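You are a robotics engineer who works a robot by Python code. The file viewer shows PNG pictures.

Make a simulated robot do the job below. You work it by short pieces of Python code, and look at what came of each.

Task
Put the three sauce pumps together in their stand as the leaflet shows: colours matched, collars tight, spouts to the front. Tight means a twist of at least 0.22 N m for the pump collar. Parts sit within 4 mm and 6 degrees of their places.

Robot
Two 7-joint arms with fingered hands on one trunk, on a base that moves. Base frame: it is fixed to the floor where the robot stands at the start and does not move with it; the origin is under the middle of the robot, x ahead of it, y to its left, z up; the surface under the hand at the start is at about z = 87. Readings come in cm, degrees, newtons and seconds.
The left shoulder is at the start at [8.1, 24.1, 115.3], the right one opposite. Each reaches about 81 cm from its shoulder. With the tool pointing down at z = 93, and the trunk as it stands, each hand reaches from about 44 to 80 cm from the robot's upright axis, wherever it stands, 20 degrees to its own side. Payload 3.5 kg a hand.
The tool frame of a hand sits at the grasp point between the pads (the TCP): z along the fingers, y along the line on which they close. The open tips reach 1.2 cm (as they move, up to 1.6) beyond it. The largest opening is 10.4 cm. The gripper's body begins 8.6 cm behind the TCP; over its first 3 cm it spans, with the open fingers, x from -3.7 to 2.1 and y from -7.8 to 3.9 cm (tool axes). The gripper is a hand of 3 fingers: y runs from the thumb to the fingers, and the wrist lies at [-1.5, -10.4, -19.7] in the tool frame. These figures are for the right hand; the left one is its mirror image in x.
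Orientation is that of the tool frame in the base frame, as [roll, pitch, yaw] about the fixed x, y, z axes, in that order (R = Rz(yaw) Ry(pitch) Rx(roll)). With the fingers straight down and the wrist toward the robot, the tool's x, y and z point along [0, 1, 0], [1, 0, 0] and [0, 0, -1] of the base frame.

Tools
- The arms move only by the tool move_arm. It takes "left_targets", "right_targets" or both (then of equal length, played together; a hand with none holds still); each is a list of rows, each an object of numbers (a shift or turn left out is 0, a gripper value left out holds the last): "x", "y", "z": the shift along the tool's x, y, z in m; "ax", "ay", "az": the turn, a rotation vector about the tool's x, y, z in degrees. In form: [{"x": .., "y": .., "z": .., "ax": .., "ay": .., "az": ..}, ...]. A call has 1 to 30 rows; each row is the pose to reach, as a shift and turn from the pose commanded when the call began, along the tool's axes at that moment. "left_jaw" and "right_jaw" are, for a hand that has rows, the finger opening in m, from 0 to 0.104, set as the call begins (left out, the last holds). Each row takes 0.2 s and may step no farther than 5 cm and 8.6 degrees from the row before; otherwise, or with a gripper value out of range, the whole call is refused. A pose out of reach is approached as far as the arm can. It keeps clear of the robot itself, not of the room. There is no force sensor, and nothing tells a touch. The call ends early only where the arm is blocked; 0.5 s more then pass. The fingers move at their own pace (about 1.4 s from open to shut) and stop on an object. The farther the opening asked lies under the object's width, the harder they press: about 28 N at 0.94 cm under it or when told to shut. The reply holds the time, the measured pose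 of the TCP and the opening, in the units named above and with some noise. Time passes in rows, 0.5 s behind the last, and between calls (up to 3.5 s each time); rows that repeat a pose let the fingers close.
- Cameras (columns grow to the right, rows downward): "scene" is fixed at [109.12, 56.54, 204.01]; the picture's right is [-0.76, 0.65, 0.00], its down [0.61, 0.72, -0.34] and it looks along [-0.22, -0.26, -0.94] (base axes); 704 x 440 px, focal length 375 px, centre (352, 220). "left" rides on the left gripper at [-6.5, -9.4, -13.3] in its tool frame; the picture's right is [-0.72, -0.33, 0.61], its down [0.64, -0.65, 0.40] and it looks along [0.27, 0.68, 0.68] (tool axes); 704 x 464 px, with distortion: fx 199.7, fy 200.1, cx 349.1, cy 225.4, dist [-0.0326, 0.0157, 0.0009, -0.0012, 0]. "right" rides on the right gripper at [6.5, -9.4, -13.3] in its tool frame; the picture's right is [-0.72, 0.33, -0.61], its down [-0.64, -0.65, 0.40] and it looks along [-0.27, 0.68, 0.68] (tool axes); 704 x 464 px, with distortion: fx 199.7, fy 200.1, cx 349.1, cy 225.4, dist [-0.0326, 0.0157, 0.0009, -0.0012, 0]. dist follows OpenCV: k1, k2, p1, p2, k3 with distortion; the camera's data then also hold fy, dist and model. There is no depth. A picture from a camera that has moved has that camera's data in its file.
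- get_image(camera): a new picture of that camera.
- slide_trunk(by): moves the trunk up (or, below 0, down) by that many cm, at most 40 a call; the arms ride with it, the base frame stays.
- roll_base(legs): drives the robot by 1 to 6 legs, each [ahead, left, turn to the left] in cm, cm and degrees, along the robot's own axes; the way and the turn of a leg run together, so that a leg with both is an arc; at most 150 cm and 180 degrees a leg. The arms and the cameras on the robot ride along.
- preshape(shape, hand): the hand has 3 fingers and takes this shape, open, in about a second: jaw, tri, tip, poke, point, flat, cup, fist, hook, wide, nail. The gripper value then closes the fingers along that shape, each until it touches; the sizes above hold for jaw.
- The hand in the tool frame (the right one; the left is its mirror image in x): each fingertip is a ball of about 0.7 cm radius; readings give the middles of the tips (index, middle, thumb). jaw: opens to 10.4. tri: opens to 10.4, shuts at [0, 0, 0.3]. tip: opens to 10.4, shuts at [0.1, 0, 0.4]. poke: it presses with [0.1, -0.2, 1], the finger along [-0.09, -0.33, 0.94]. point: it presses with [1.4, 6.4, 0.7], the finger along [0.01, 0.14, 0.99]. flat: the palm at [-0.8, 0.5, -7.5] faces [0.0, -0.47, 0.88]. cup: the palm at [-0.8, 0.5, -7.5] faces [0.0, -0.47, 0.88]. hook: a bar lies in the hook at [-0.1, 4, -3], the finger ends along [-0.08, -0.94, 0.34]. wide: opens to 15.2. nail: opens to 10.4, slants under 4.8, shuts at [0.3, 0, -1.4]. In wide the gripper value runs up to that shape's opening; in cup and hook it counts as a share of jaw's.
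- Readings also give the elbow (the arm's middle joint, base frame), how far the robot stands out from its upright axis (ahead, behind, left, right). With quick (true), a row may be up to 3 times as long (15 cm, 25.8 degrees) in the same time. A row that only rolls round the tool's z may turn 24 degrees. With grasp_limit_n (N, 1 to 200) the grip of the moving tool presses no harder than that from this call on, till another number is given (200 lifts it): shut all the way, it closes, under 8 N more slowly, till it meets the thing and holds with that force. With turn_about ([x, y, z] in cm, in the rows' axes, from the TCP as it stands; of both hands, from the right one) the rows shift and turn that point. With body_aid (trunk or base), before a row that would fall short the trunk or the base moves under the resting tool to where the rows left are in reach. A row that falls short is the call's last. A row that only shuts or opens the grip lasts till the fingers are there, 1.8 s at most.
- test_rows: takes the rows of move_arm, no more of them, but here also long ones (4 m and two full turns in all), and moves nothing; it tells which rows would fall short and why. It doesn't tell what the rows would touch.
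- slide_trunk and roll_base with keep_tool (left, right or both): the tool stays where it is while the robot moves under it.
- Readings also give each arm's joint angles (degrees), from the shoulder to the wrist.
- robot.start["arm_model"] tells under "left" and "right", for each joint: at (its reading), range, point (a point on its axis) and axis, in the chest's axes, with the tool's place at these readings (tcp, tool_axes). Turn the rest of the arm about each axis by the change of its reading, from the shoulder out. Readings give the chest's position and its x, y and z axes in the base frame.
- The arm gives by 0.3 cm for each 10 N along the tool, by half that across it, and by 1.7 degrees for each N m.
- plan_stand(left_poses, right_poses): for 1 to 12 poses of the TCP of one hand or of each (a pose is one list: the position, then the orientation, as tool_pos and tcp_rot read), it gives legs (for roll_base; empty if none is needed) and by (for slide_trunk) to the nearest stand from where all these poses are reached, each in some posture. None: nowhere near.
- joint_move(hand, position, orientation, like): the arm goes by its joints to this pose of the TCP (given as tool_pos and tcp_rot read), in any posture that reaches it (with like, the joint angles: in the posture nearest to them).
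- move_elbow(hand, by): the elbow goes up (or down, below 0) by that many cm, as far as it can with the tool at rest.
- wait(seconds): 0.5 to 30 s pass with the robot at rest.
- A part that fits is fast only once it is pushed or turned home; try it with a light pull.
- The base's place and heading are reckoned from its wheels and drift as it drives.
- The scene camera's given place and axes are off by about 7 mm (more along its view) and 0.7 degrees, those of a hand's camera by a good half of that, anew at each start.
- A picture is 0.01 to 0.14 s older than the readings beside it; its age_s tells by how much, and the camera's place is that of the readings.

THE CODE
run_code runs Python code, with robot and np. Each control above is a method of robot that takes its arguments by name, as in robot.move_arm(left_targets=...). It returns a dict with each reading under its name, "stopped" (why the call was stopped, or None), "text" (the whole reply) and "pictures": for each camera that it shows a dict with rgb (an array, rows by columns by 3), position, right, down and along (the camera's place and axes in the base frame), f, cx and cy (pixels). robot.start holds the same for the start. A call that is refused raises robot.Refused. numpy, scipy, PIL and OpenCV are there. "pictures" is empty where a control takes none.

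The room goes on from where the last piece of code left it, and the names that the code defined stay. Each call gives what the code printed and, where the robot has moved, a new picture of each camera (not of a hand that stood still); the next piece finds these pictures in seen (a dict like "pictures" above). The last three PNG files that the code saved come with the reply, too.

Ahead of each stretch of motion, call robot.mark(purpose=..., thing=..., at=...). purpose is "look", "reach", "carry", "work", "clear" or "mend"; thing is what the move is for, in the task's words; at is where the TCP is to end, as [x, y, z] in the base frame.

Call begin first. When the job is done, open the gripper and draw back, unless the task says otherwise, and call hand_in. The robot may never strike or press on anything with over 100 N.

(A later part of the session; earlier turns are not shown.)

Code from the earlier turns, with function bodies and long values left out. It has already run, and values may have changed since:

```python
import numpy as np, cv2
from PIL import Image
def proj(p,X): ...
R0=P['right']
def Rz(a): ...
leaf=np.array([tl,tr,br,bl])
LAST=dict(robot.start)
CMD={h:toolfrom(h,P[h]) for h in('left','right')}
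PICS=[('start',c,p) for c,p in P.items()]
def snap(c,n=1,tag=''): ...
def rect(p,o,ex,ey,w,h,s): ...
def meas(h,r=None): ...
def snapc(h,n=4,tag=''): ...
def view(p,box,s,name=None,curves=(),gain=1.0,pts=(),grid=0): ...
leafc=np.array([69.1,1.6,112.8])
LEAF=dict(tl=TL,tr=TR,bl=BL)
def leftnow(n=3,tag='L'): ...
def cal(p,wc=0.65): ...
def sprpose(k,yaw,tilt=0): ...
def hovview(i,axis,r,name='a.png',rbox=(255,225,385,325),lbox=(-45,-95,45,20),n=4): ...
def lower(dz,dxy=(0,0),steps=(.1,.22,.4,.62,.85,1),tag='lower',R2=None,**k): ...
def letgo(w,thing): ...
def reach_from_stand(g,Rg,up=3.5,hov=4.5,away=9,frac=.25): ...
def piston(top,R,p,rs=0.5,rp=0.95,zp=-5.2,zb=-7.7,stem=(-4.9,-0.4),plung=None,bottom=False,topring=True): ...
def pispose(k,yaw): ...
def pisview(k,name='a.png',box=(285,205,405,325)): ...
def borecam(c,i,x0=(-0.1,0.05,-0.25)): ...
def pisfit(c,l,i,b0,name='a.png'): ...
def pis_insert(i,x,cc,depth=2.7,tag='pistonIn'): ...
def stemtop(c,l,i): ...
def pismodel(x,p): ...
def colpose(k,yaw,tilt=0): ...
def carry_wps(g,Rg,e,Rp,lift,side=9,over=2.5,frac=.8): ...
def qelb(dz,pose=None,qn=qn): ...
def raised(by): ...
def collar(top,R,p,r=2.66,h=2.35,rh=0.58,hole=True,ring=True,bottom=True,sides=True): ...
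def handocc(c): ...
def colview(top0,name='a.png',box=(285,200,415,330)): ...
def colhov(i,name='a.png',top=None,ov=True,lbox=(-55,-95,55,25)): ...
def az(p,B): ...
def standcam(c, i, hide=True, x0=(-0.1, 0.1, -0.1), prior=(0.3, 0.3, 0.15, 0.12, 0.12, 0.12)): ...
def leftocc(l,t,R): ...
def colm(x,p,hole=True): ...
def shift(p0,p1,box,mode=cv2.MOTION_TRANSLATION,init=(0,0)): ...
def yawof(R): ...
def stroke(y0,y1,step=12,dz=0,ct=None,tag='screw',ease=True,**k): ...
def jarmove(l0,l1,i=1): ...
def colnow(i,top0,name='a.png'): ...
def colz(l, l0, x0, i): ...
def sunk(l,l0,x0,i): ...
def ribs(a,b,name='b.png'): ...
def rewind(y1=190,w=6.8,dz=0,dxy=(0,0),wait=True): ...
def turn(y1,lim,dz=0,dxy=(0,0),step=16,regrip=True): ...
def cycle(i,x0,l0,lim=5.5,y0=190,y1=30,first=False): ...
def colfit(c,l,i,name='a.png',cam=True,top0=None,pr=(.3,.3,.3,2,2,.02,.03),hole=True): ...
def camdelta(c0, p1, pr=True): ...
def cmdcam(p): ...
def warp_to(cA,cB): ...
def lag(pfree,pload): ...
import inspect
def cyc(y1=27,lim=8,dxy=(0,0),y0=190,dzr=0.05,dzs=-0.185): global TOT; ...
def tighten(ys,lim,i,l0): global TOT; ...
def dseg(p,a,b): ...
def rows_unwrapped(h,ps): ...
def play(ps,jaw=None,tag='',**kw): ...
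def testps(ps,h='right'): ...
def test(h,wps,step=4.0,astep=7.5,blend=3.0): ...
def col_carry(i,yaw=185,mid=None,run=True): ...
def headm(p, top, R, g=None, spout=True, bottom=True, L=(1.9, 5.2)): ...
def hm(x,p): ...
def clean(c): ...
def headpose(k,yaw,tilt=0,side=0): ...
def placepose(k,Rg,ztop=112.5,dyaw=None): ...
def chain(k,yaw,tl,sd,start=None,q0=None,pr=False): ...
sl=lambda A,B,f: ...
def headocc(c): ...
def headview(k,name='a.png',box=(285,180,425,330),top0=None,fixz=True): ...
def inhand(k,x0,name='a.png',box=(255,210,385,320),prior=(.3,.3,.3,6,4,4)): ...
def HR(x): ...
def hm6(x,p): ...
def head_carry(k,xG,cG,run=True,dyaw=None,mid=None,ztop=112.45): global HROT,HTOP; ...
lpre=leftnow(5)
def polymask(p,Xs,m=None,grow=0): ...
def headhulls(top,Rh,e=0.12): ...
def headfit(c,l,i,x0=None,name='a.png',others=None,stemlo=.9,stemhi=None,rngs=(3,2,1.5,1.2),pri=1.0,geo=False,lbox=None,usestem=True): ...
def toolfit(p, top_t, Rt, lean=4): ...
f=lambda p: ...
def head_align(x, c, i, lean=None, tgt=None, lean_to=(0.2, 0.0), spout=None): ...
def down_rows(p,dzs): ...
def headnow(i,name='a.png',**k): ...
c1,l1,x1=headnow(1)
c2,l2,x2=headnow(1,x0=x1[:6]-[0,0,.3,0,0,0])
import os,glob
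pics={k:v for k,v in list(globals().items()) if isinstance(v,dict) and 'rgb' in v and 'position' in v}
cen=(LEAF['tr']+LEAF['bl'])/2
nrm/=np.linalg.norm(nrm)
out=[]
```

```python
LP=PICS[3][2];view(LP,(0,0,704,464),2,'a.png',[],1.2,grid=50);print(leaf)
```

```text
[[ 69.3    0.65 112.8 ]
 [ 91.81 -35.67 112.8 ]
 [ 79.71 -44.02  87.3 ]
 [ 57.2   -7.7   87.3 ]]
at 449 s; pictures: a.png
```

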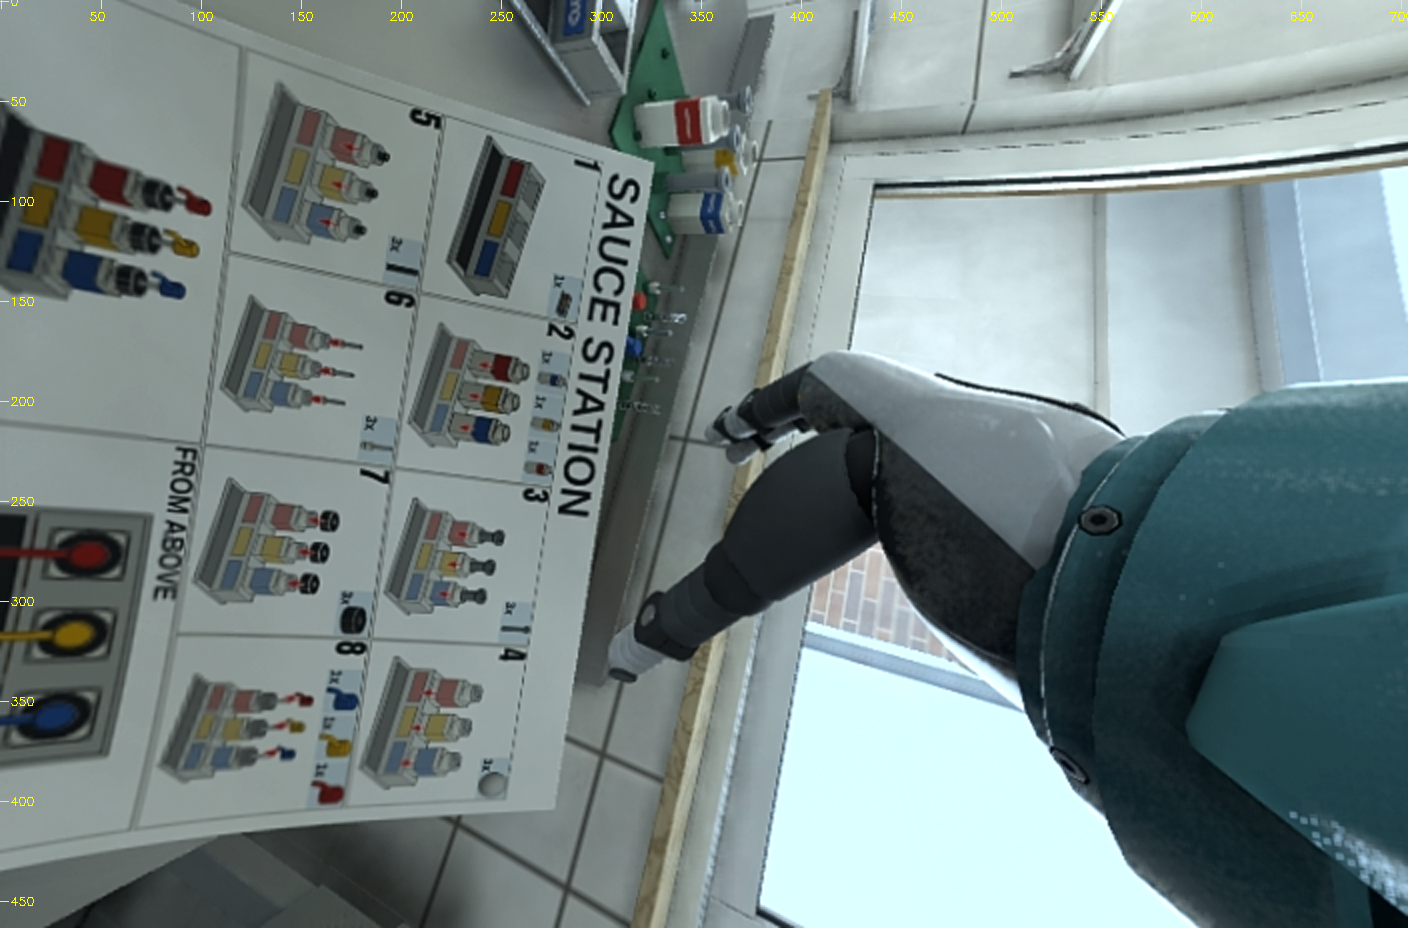

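```python
o=LEAF['tl'];ex=(LEAF['tr']-o);W=np.linalg.norm(ex);ex/=W;ey=LEAF['bl']-o;Hh=np.linalg.norm(ey);ey/=Hh;print(W,Hh,ex@ey)
full=rect(LP,o,ex,ey,W,Hh,20);Image.fromarray(full).save('b.png')
RI=rect(LP,o+ex*6+ey*20.5,ex,ey,10,9,110);im=np.clip(RI*1.5,0,255).astype(np.uint8)
for k in range(0,1100,100):
    cv2.line(im,(k,0),(k,10),(255,255,0),1);cv2.putText(im,str(k),(k+2,22),0,.45,(255,0,255),1);cv2.line(im,(0,k),(10,k),(255,255,0),1);cv2.putText(im,str(k),(12,k+4),0,.45,(255,0,255),1)
Image.fromarray(im).save('a.png')
```

```text
42.16476311385335 29.958335957486657 0.010034081902348007
at 449 s; pictures: b.png, a.png
```

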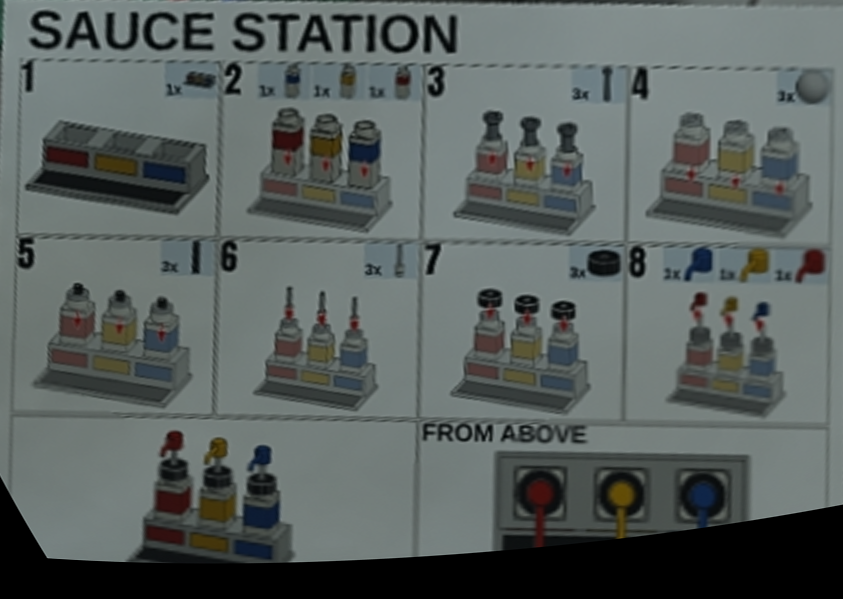

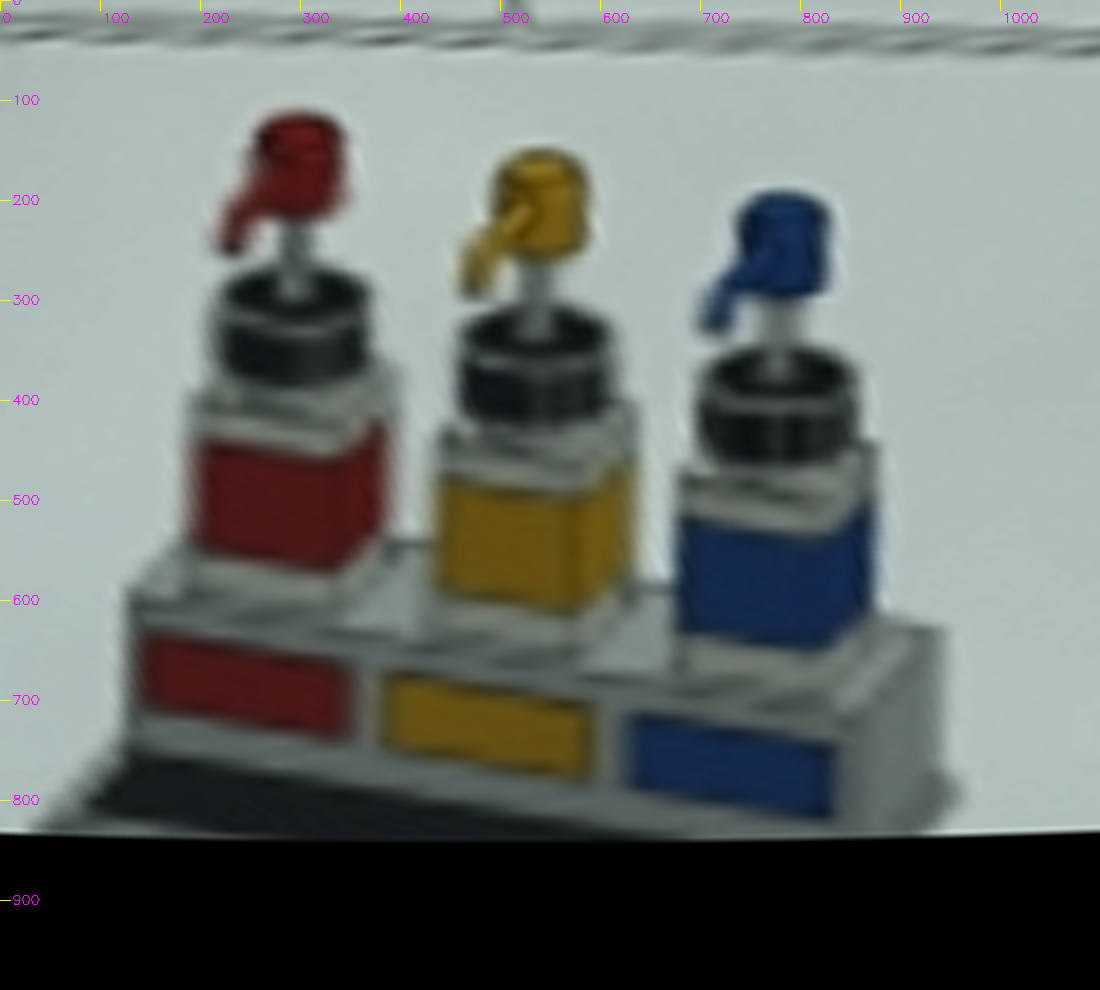

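```python
xs=x2
for k in range(2):
    t,R=CMD['right'];r=play({'right':[(t+np.array([0,-0.04,-0.28])*f,R) for f in(.5,1)]},{'right':0},'pushHead',grasp_limit_n=28)
    print(LAST['right_tool_pos'],LAST['right_tcp_rot'],LAST['right_grip_width'],LAST['right_fingertips'])
    dz=meas('right')[0][2]-109.96
    c3,l3,xs=headnow(1,x0=np.r_[xs[:2],111.13+dz+.03,xs[3:6]],rngs=(4,3,2,1.5,1.2));print(jarmove(l1,l3,1))
    if xs[2]<110.75 or r['stopped']: break
```

```text
[57.98, 52.88, 109.54] [179.3, 1.7, 172.5] 1.95 [[0.16, 1.69, 0.31], [-1.1, 1.32, 0.32], [0.29, -2.11, 0.37]]
  left drift [-0.02 -0.07  0.07  0.02  0.04 -0.01] 7
head top [ 58.29  52.6  110.72] spout -153.7 lean [-1.  -1.2] | bottom-stem [ 0.16 -0.03 -1.21] | stem [ 58.17  52.69 109.21] collar [58.13 52.67] others [ 0.   -0.01] cam [-0.17 -0.15 -0.52  0.   -0.33  0.01] geo [0.75 0.   2.72 1.49]
   sank 1.76 of 2.63 commanded; TCP read-cmd [-0.08  0.19  0.66] top in tool [-0.18 -0.27 -1.08]
{'jar': array([-0.04,  0.09]), 'stand': array([-0.02,  0.07]), 'standR': array([-0.12,  0.11]), 'bg': array([-0.07,  0.04])}
at 450 s; pictures: scene, right, a.png
```

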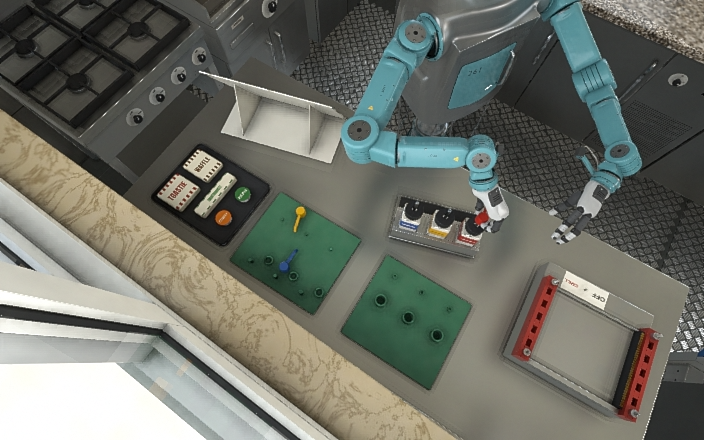

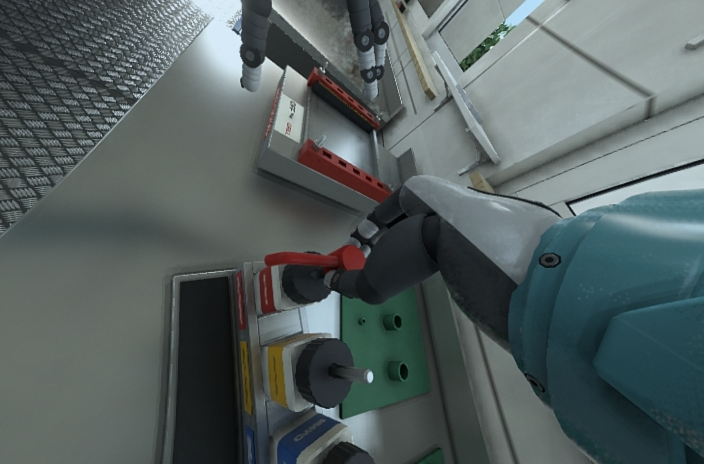

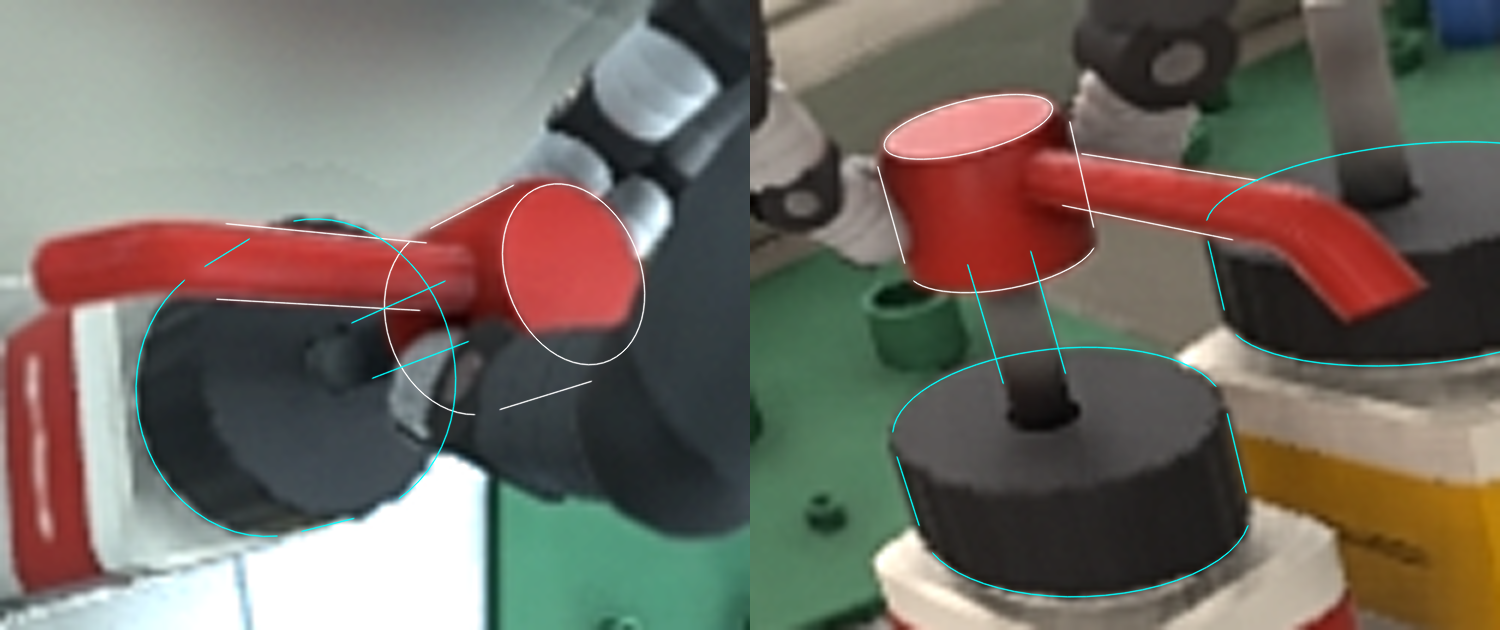

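```python
def spin(deg,cen,dz=0,dxy=(0,0),n=None,**k):
    t,R=CMD['right'];n=n or max(2,int(np.ceil(abs(deg)/4)));cen=np.r_[cen[:2],0]
    ps=[(cen+Rz(deg*f)@(t-cen)+np.r_[np.array(dxy)*f,dz*f],Rz(deg*f)@R) for f in np.arange(1,n+1)/n];return play({'right':ps},tag='spin',**k)
t,R=CMD['right'];cen=t+R@np.array([-0.18,-0.25,0.2])
spin(9.0,cen,dz=-0.1);print(LAST['right_tool_pos'],LAST['right_tcp_rot'],LAST['right_grip_width'],LAST['right_fingertips'])
dz=meas('right')[0][2]-109.54
c4,l4,x4=headnow(1,x0=np.r_[58.2,52.7,110.72+dz,212,0.1,0.1],rngs=(7,5,4,3,2,1.5,1.2));print(jarmove(l1,l4,1))
```

```text
[58.0, 52.79, 109.47] [178.9, 1.7, -178.8] 1.86 [[0.98, 1.38, 0.41], [-1.07, 1.63, 0.39], [-0.13, -2.0, 0.14]]
  left drift [-0.02 -0.08  0.07  0.03  0.03 -0.01] 7
head top [ 58.38  52.77 110.74] spout 204.2 lean [-1.3 -0.7] | bottom-stem [ 0.29 -0.4  -1.19] | stem [ 58.16  53.2  109.21] collar [58.31 52.7 ] others [-0.01 -0.01] cam [ 0.48 -0.08 -0.01 -0.08  1.47 -0.04] geo [ 0.75 -0.14  2.72  1.49]
   sank 1.75 of 2.73 commanded; TCP read-cmd [-0.02  0.13  0.69] top in tool [-0.96 -0.01 -1.7 ]
{'jar': array([-0.3 , -0.81]), 'stand': array([-0.08,  0.11]), 'standR': array([-0.19,  0.15]), 'bg': array([-0.06,  0.05])}
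at 452 s; pictures: scene, right, a.png
```

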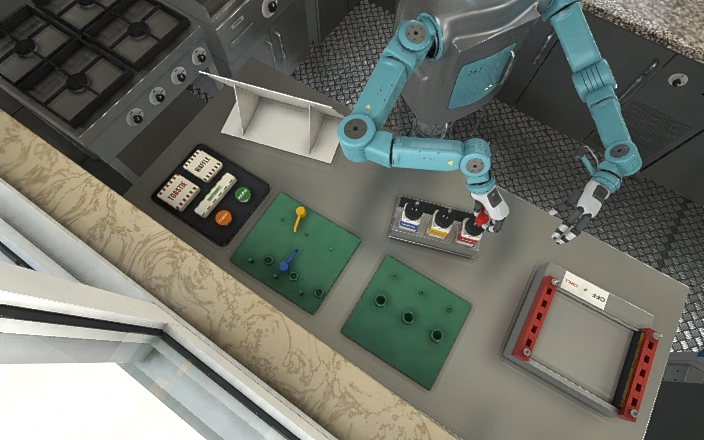

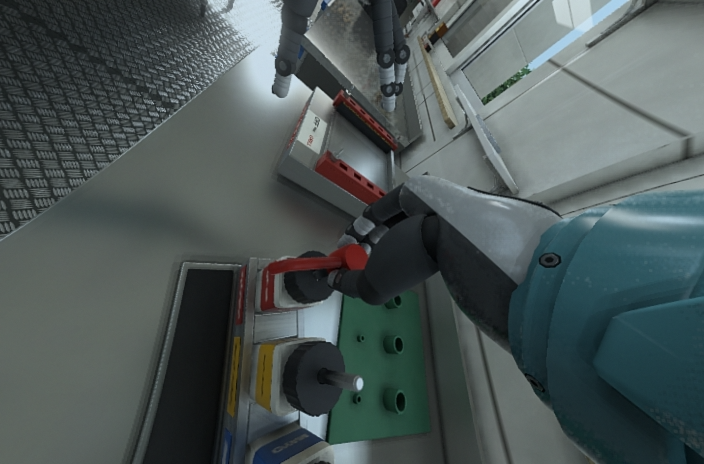

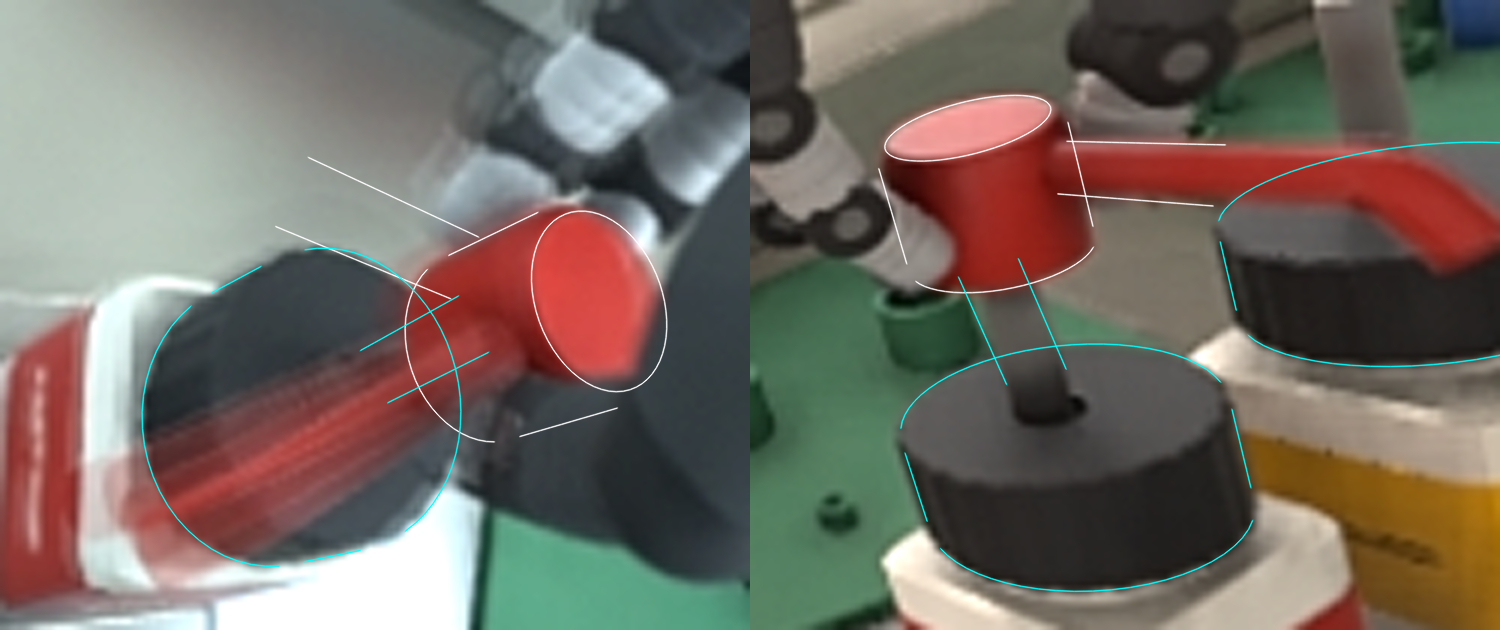

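```python
t,R=CMD['right'];play({'right':[(t+np.array([0,0.03,0.66])*f,R) for f in(.5,1,1)]},{'right':0},'unload',grasp_limit_n=8)
print(LAST['right_tool_pos'],LAST['right_tcp_rot'],LAST['right_grip_width'],LAST['right_fingertips'])
def spout_scan(c,top,lo=170,hi=260):
    # coarse heading of the spout from the colour along candidate directions
    im=c['rgb'].astype(float);u=proj(c,top)[0];col=im[int(u[1]),int(u[0])];col=col/col.sum();best=[]
    for a in np.arange(lo,hi,1.):
        uv=proj(c,np.array([top+Rz(a)@[x,y,-.75] for x in np.linspace(2.2,5.2,12) for y in(-.3,0,.3)]));ui=np.clip(uv.round().astype(int),0,[703,463]);v=im[ui[:,1],ui[:,0]];v=v/(v.sum(1,keepdims=True)+1e-6)
        best.append((np.minimum(np.linalg.norm(v-col,axis=1),.3).mean(),a))
    return min(best)[1]
def headnow(i,name='a.png',x0=None,scan=False,**k):
    c=handocc(cal(snapc('right',5,'hov')));l=leftnow(5);t,R=c['tool']
    if scan: x0=np.array(x0,float);x0[3]=spout_scan(c,x0[:3]);print('scan',x0[3])
    x=headfit(c,l,i,name=name,x0=x0,**k)
    print('   TCP read-cmd',meas('right')[0]-CMD['right'][0],'top in tool',R.T@(x[:3]-(t-x[12:15])));return c,l,x
c5,l5,x5=headnow(1,x0=np.r_[58.18,52.68,110.73,215,0.1,0.1],scan=True,rngs=(4,3,2,1.5,1.2));print(jarmove(l1,l5,1))
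```

```text
[58.04, 52.61, 109.34] [179.6, 1.8, -178.6] 2.23 [[0.6, 1.62, 0.38], [-1.07, 1.63, 0.39], [0.12, -2.08, 0.31]]
  left drift [ 0.02 -0.05  0.04  0.04  0.03 -0.01] 7
scan 220.0
head top [ 58.34  52.63 110.7 ] spout 216.5 lean [-1.4 -2.9] | bottom-stem [ 0.25 -0.32 -1.23] | stem [ 58.16  53.08 109.21] collar [58.19 52.66] others [-0.01  0.  ] cam [-0.21 -0.14 -0.08 -0.   -0.32  0.02] geo [ 0.75 -0.    2.72  1.49]
   TCP read-cmd [ 0.02 -0.08 -0.1 ] top in tool [-0.18 -0.19 -1.2 ]
{'jar': array([ 0.83, -0.27]), 'stand': array([0.66, 0.3 ]), 'standR': array([0.87, 0.19]), 'bg': array([0.05, 0.02])}
at 453 s; pictures: scene, right, a.png
```

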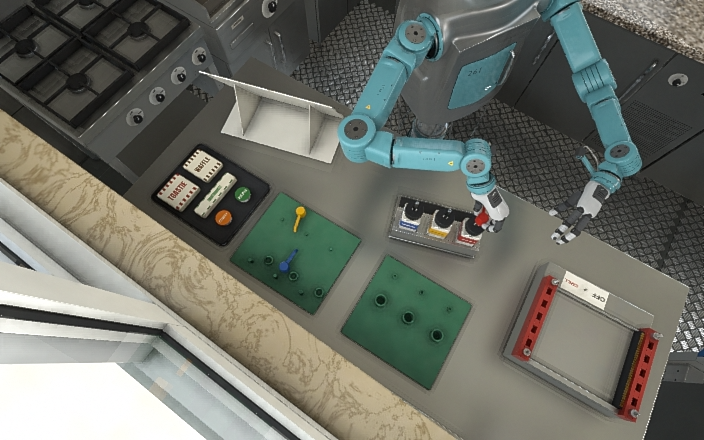

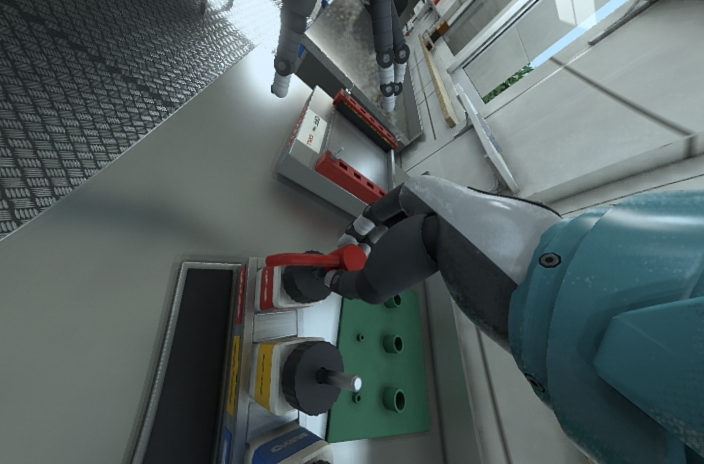

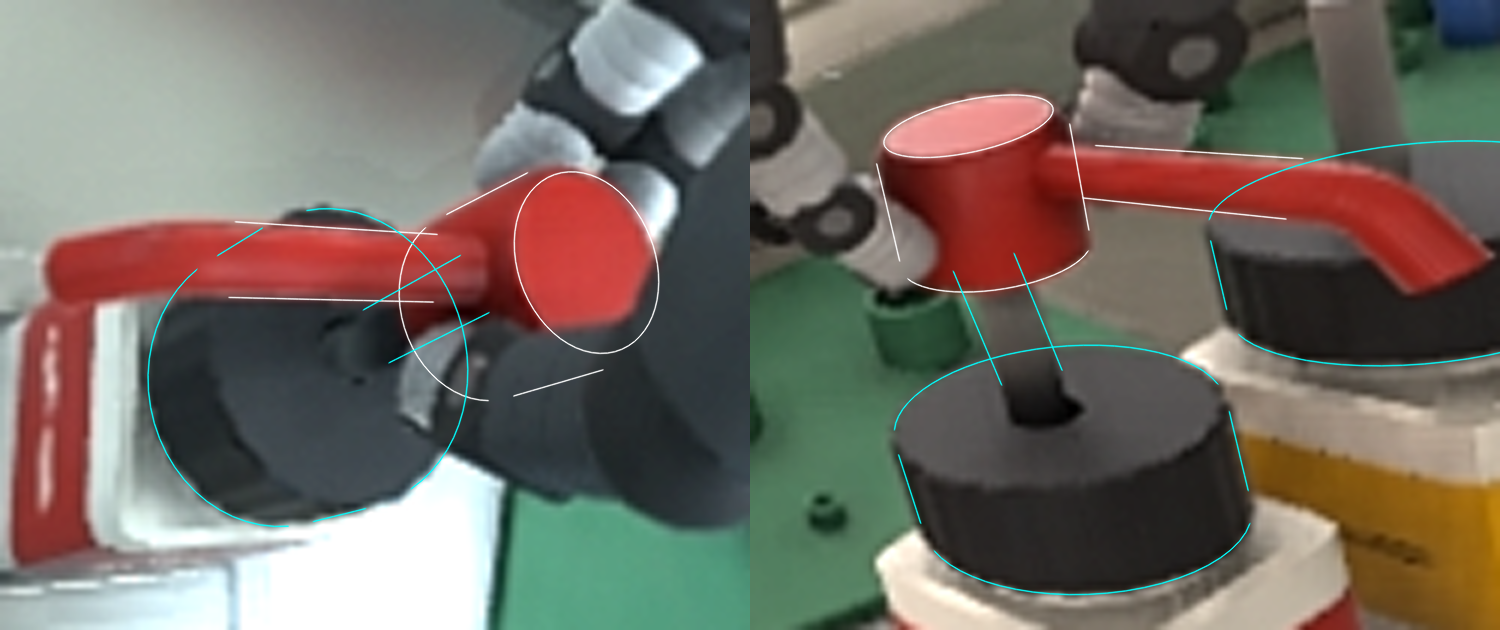

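```python
box=(478,175,538,255)
ims=[view(q,box,8,None,[],2.0,grid=10) for q in(lpre,l1,l2)];ims2=[view(q,box,8,None,[],2.0,grid=10) for q in(l3,l4,l5)]
Image.fromarray(np.vstack([np.hstack(ims),np.hstack(ims2)])).save('a.png')
box=(285,240,375,300)
Image.fromarray(np.vstack([np.hstack([view(q,box,8,None,[],2.6,grid=10) for q in qq]) for qq in((c1,c2),(c3,c5))])).save('b.png')
```

```text
at 453 s; pictures: a.png, b.png
```

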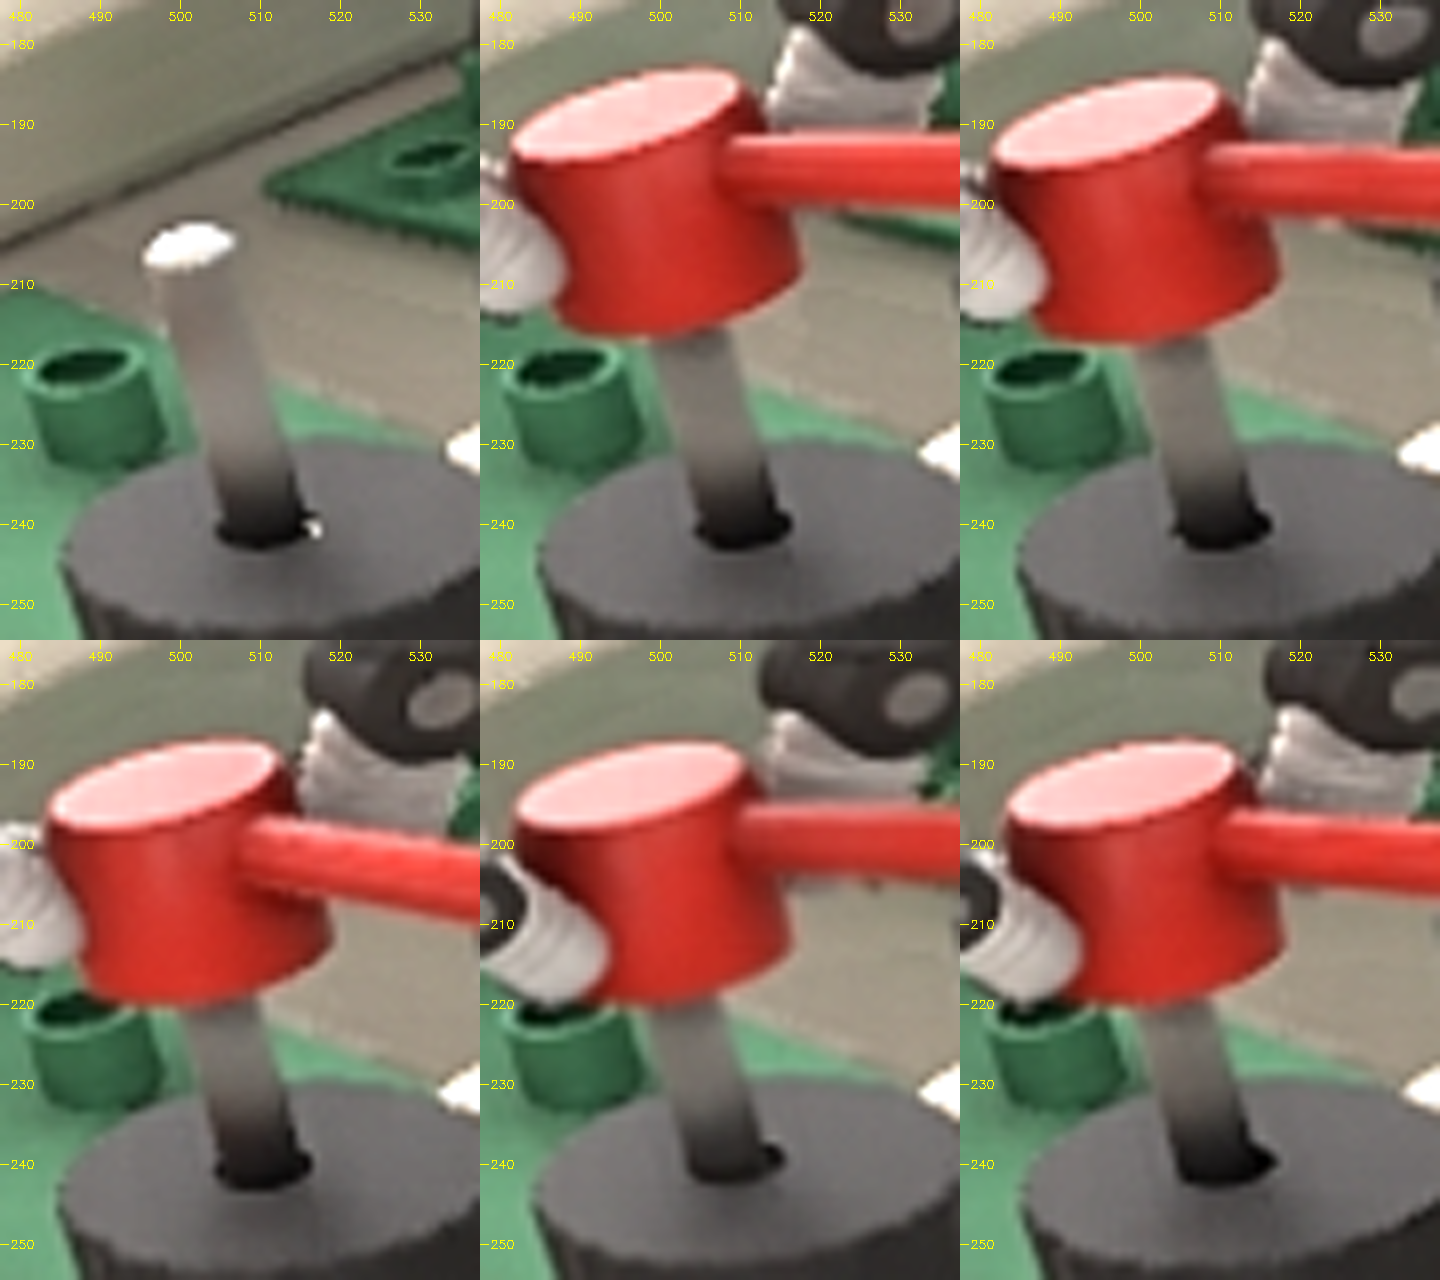

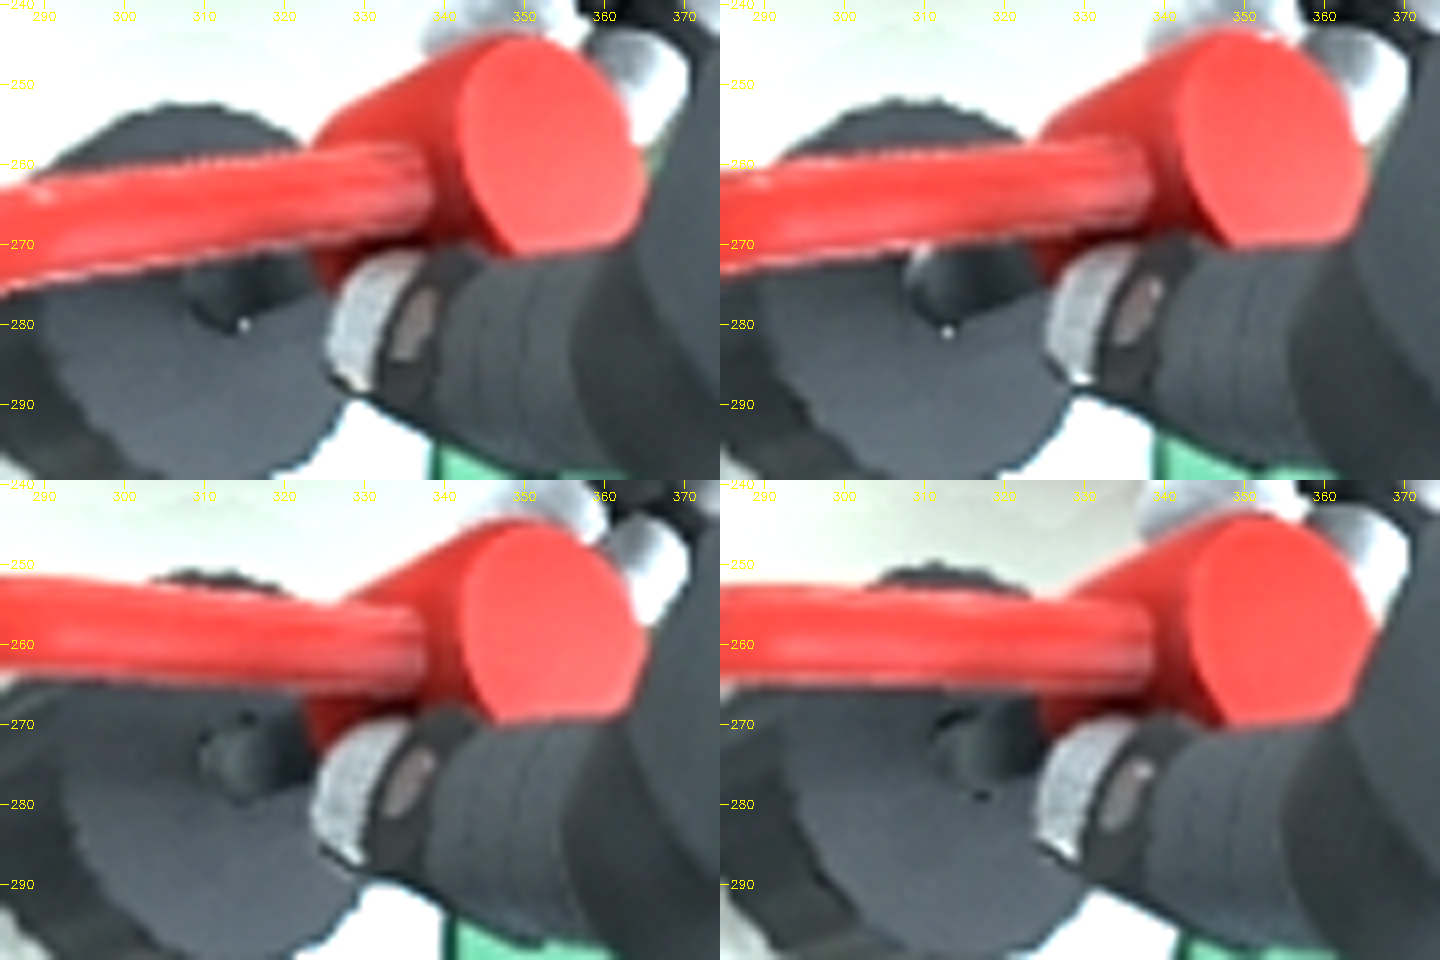

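```python
t,R=CMD['right'];play({'right':[(t+np.array([0,0.05,0.4])*f,R) for f in(.5,1)]},tag='pull')
print(LAST['right_tool_pos'],LAST['right_tcp_rot'],LAST['right_grip_width'],LAST['right_fingertips'])
l6=leftnow(5);print(jarmove(l5,l6,1),'collar',shift(l5,l6,(484,244,545,272))[0],'head',shift(l5,l6,(492,184,516,222))[0])
box=(470,175,590,330);Image.fromarray(np.hstack([view(q,box,6,None,[],1.6,grid=10) for q in(l5,l6)])).save('a.png')
```

```text
[58.08, 52.7, 109.72] [179.6, 1.8, -178.8] 2.06 [[0.64, 1.51, 0.49], [-1.06, 1.67, 0.4], [0.14, -2.23, 0.31]]
  left drift [ 0.02 -0.03  0.01  0.02  0.01 -0.01] 7
{'jar': array([-1.11, -0.66]), 'stand': array([ 0.16, -0.05]), 'standR': array([ 0.3 , -0.02]), 'bg': array([ 0.05, -0.09])} collar [-0.41 -0.84] head [ 0.29 -2.35]
at 454 s; pictures: scene, right, a.png
```

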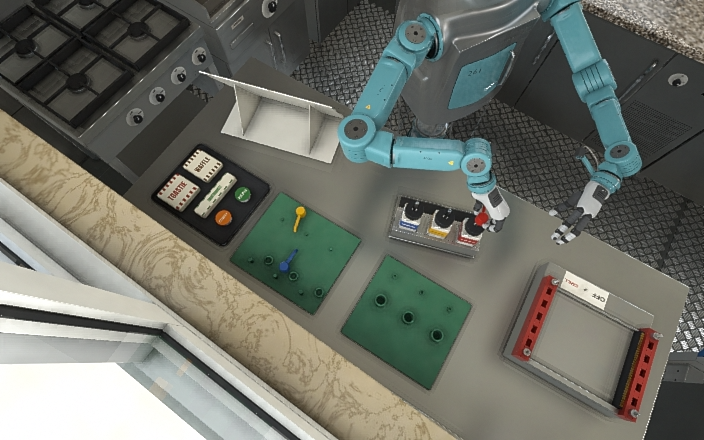

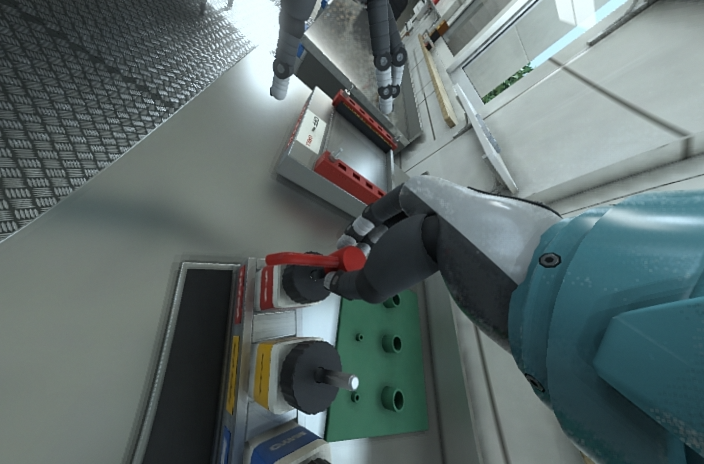

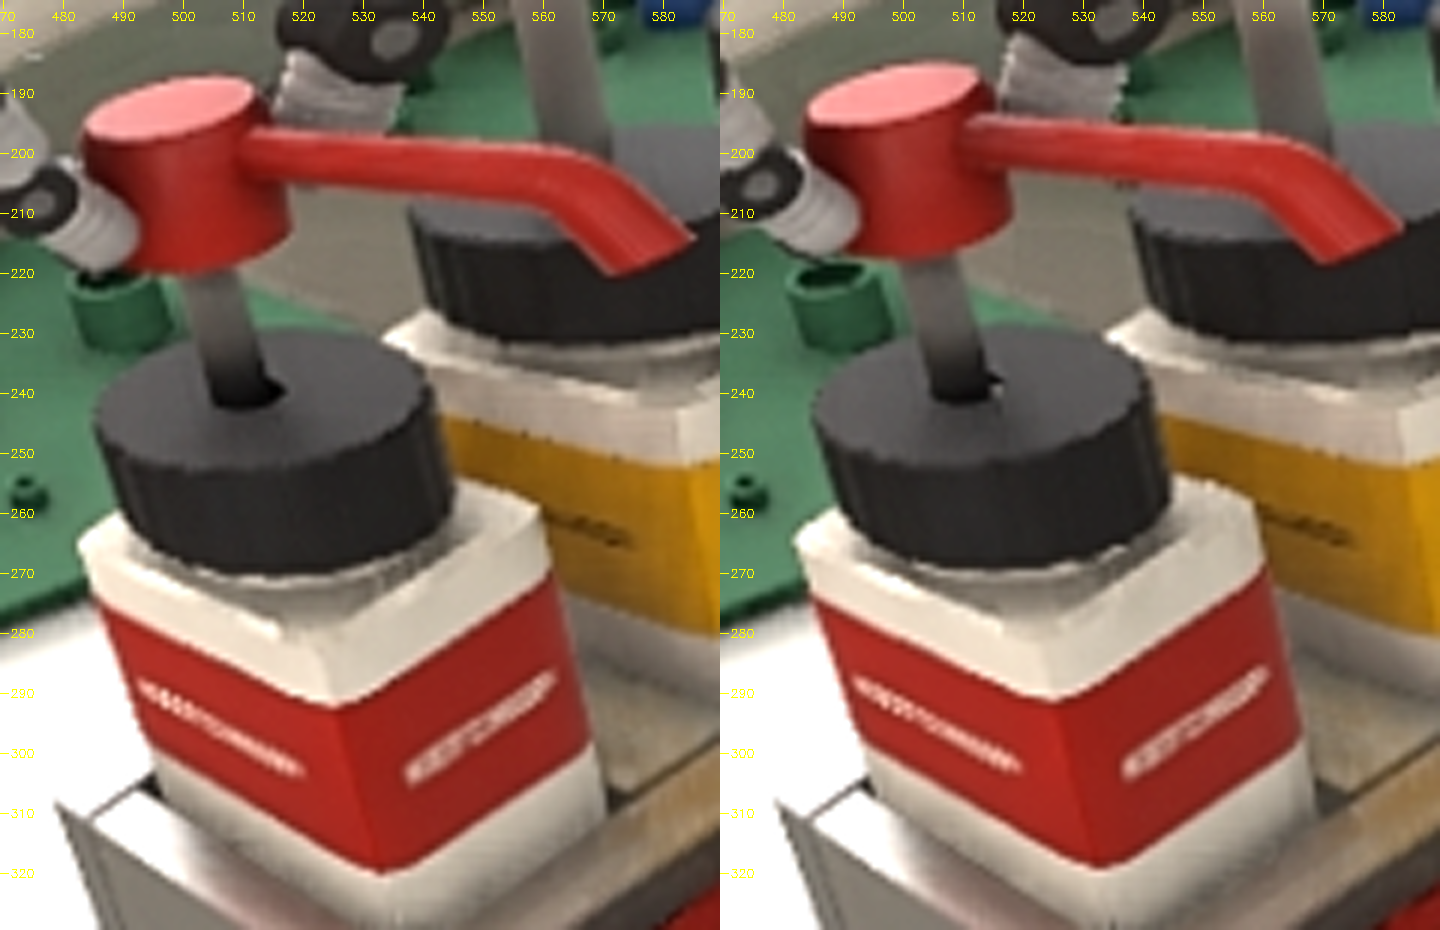

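```python
t,R=CMD['right'];play({'right':[(t+np.array([0,0.0,0.25]),R)]},tag='pull')
l7=leftnow(5);print(jarmove(l6,l7,1),'collar',shift(l6,l7,(484,244,545,272))[0],'head',shift(l6,l7,(492,182,516,220))[0])
box=(470,175,590,330);Image.fromarray(np.hstack([view(q,box,6,None,[],1.6,grid=10) for q in(l6,l7)])).save('b.png')
t,R=CMD['right'];play({'right':[(t+np.array([0,0.0,-0.8])*f,R) for f in(.45,.85,1)]},tag='setdown')
c8,l8,x8=headnow(1,x0=np.r_[58.25,52.68,110.73,215,0.1,0.1],scan=True,rngs=(4,3,2,1.5,1.2),usestem=False);print(jarmove(l1,l8,1))
```

```text
left drift [ 0.03 -0.03  0.01  0.03  0.02 -0.01] 7
{'jar': array([-0.76, -2.36]), 'stand': array([-0.01,  0.  ]), 'standR': array([-0.02, -0.01]), 'bg': array([-0.04, -0.04])} collar [-1.27 -2.51] head [-1.43 -2.92]
  left drift [ 0.01 -0.05  0.03  0.03  0.02 -0.  ] 7
scan 219.0
head top [ 58.47  52.61 110.73] spout 215.4 lean [ 0.7 -3.3] | bottom-stem [ 0.28  0.21 -1.19] | stem [ 58.16  52.56 109.21] collar [58.13 52.79] others [ 0.   -0.01] cam [-0.13 -0.16 -0.19 -0.   -0.21  0.04] geo [ 0.75 -0.    2.72  1.49]
   TCP read-cmd [-0.02 -0.07  0.2 ] top in tool [-0.38 -0.27 -1.19]
{'jar': array([-0.75,  0.16]), 'stand': array([0.52, 0.06]), 'standR': array([0.71, 0.03]), 'bg': array([-0.01, -0.12])}
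at 456 s; pictures: scene, b.png, a.png
```

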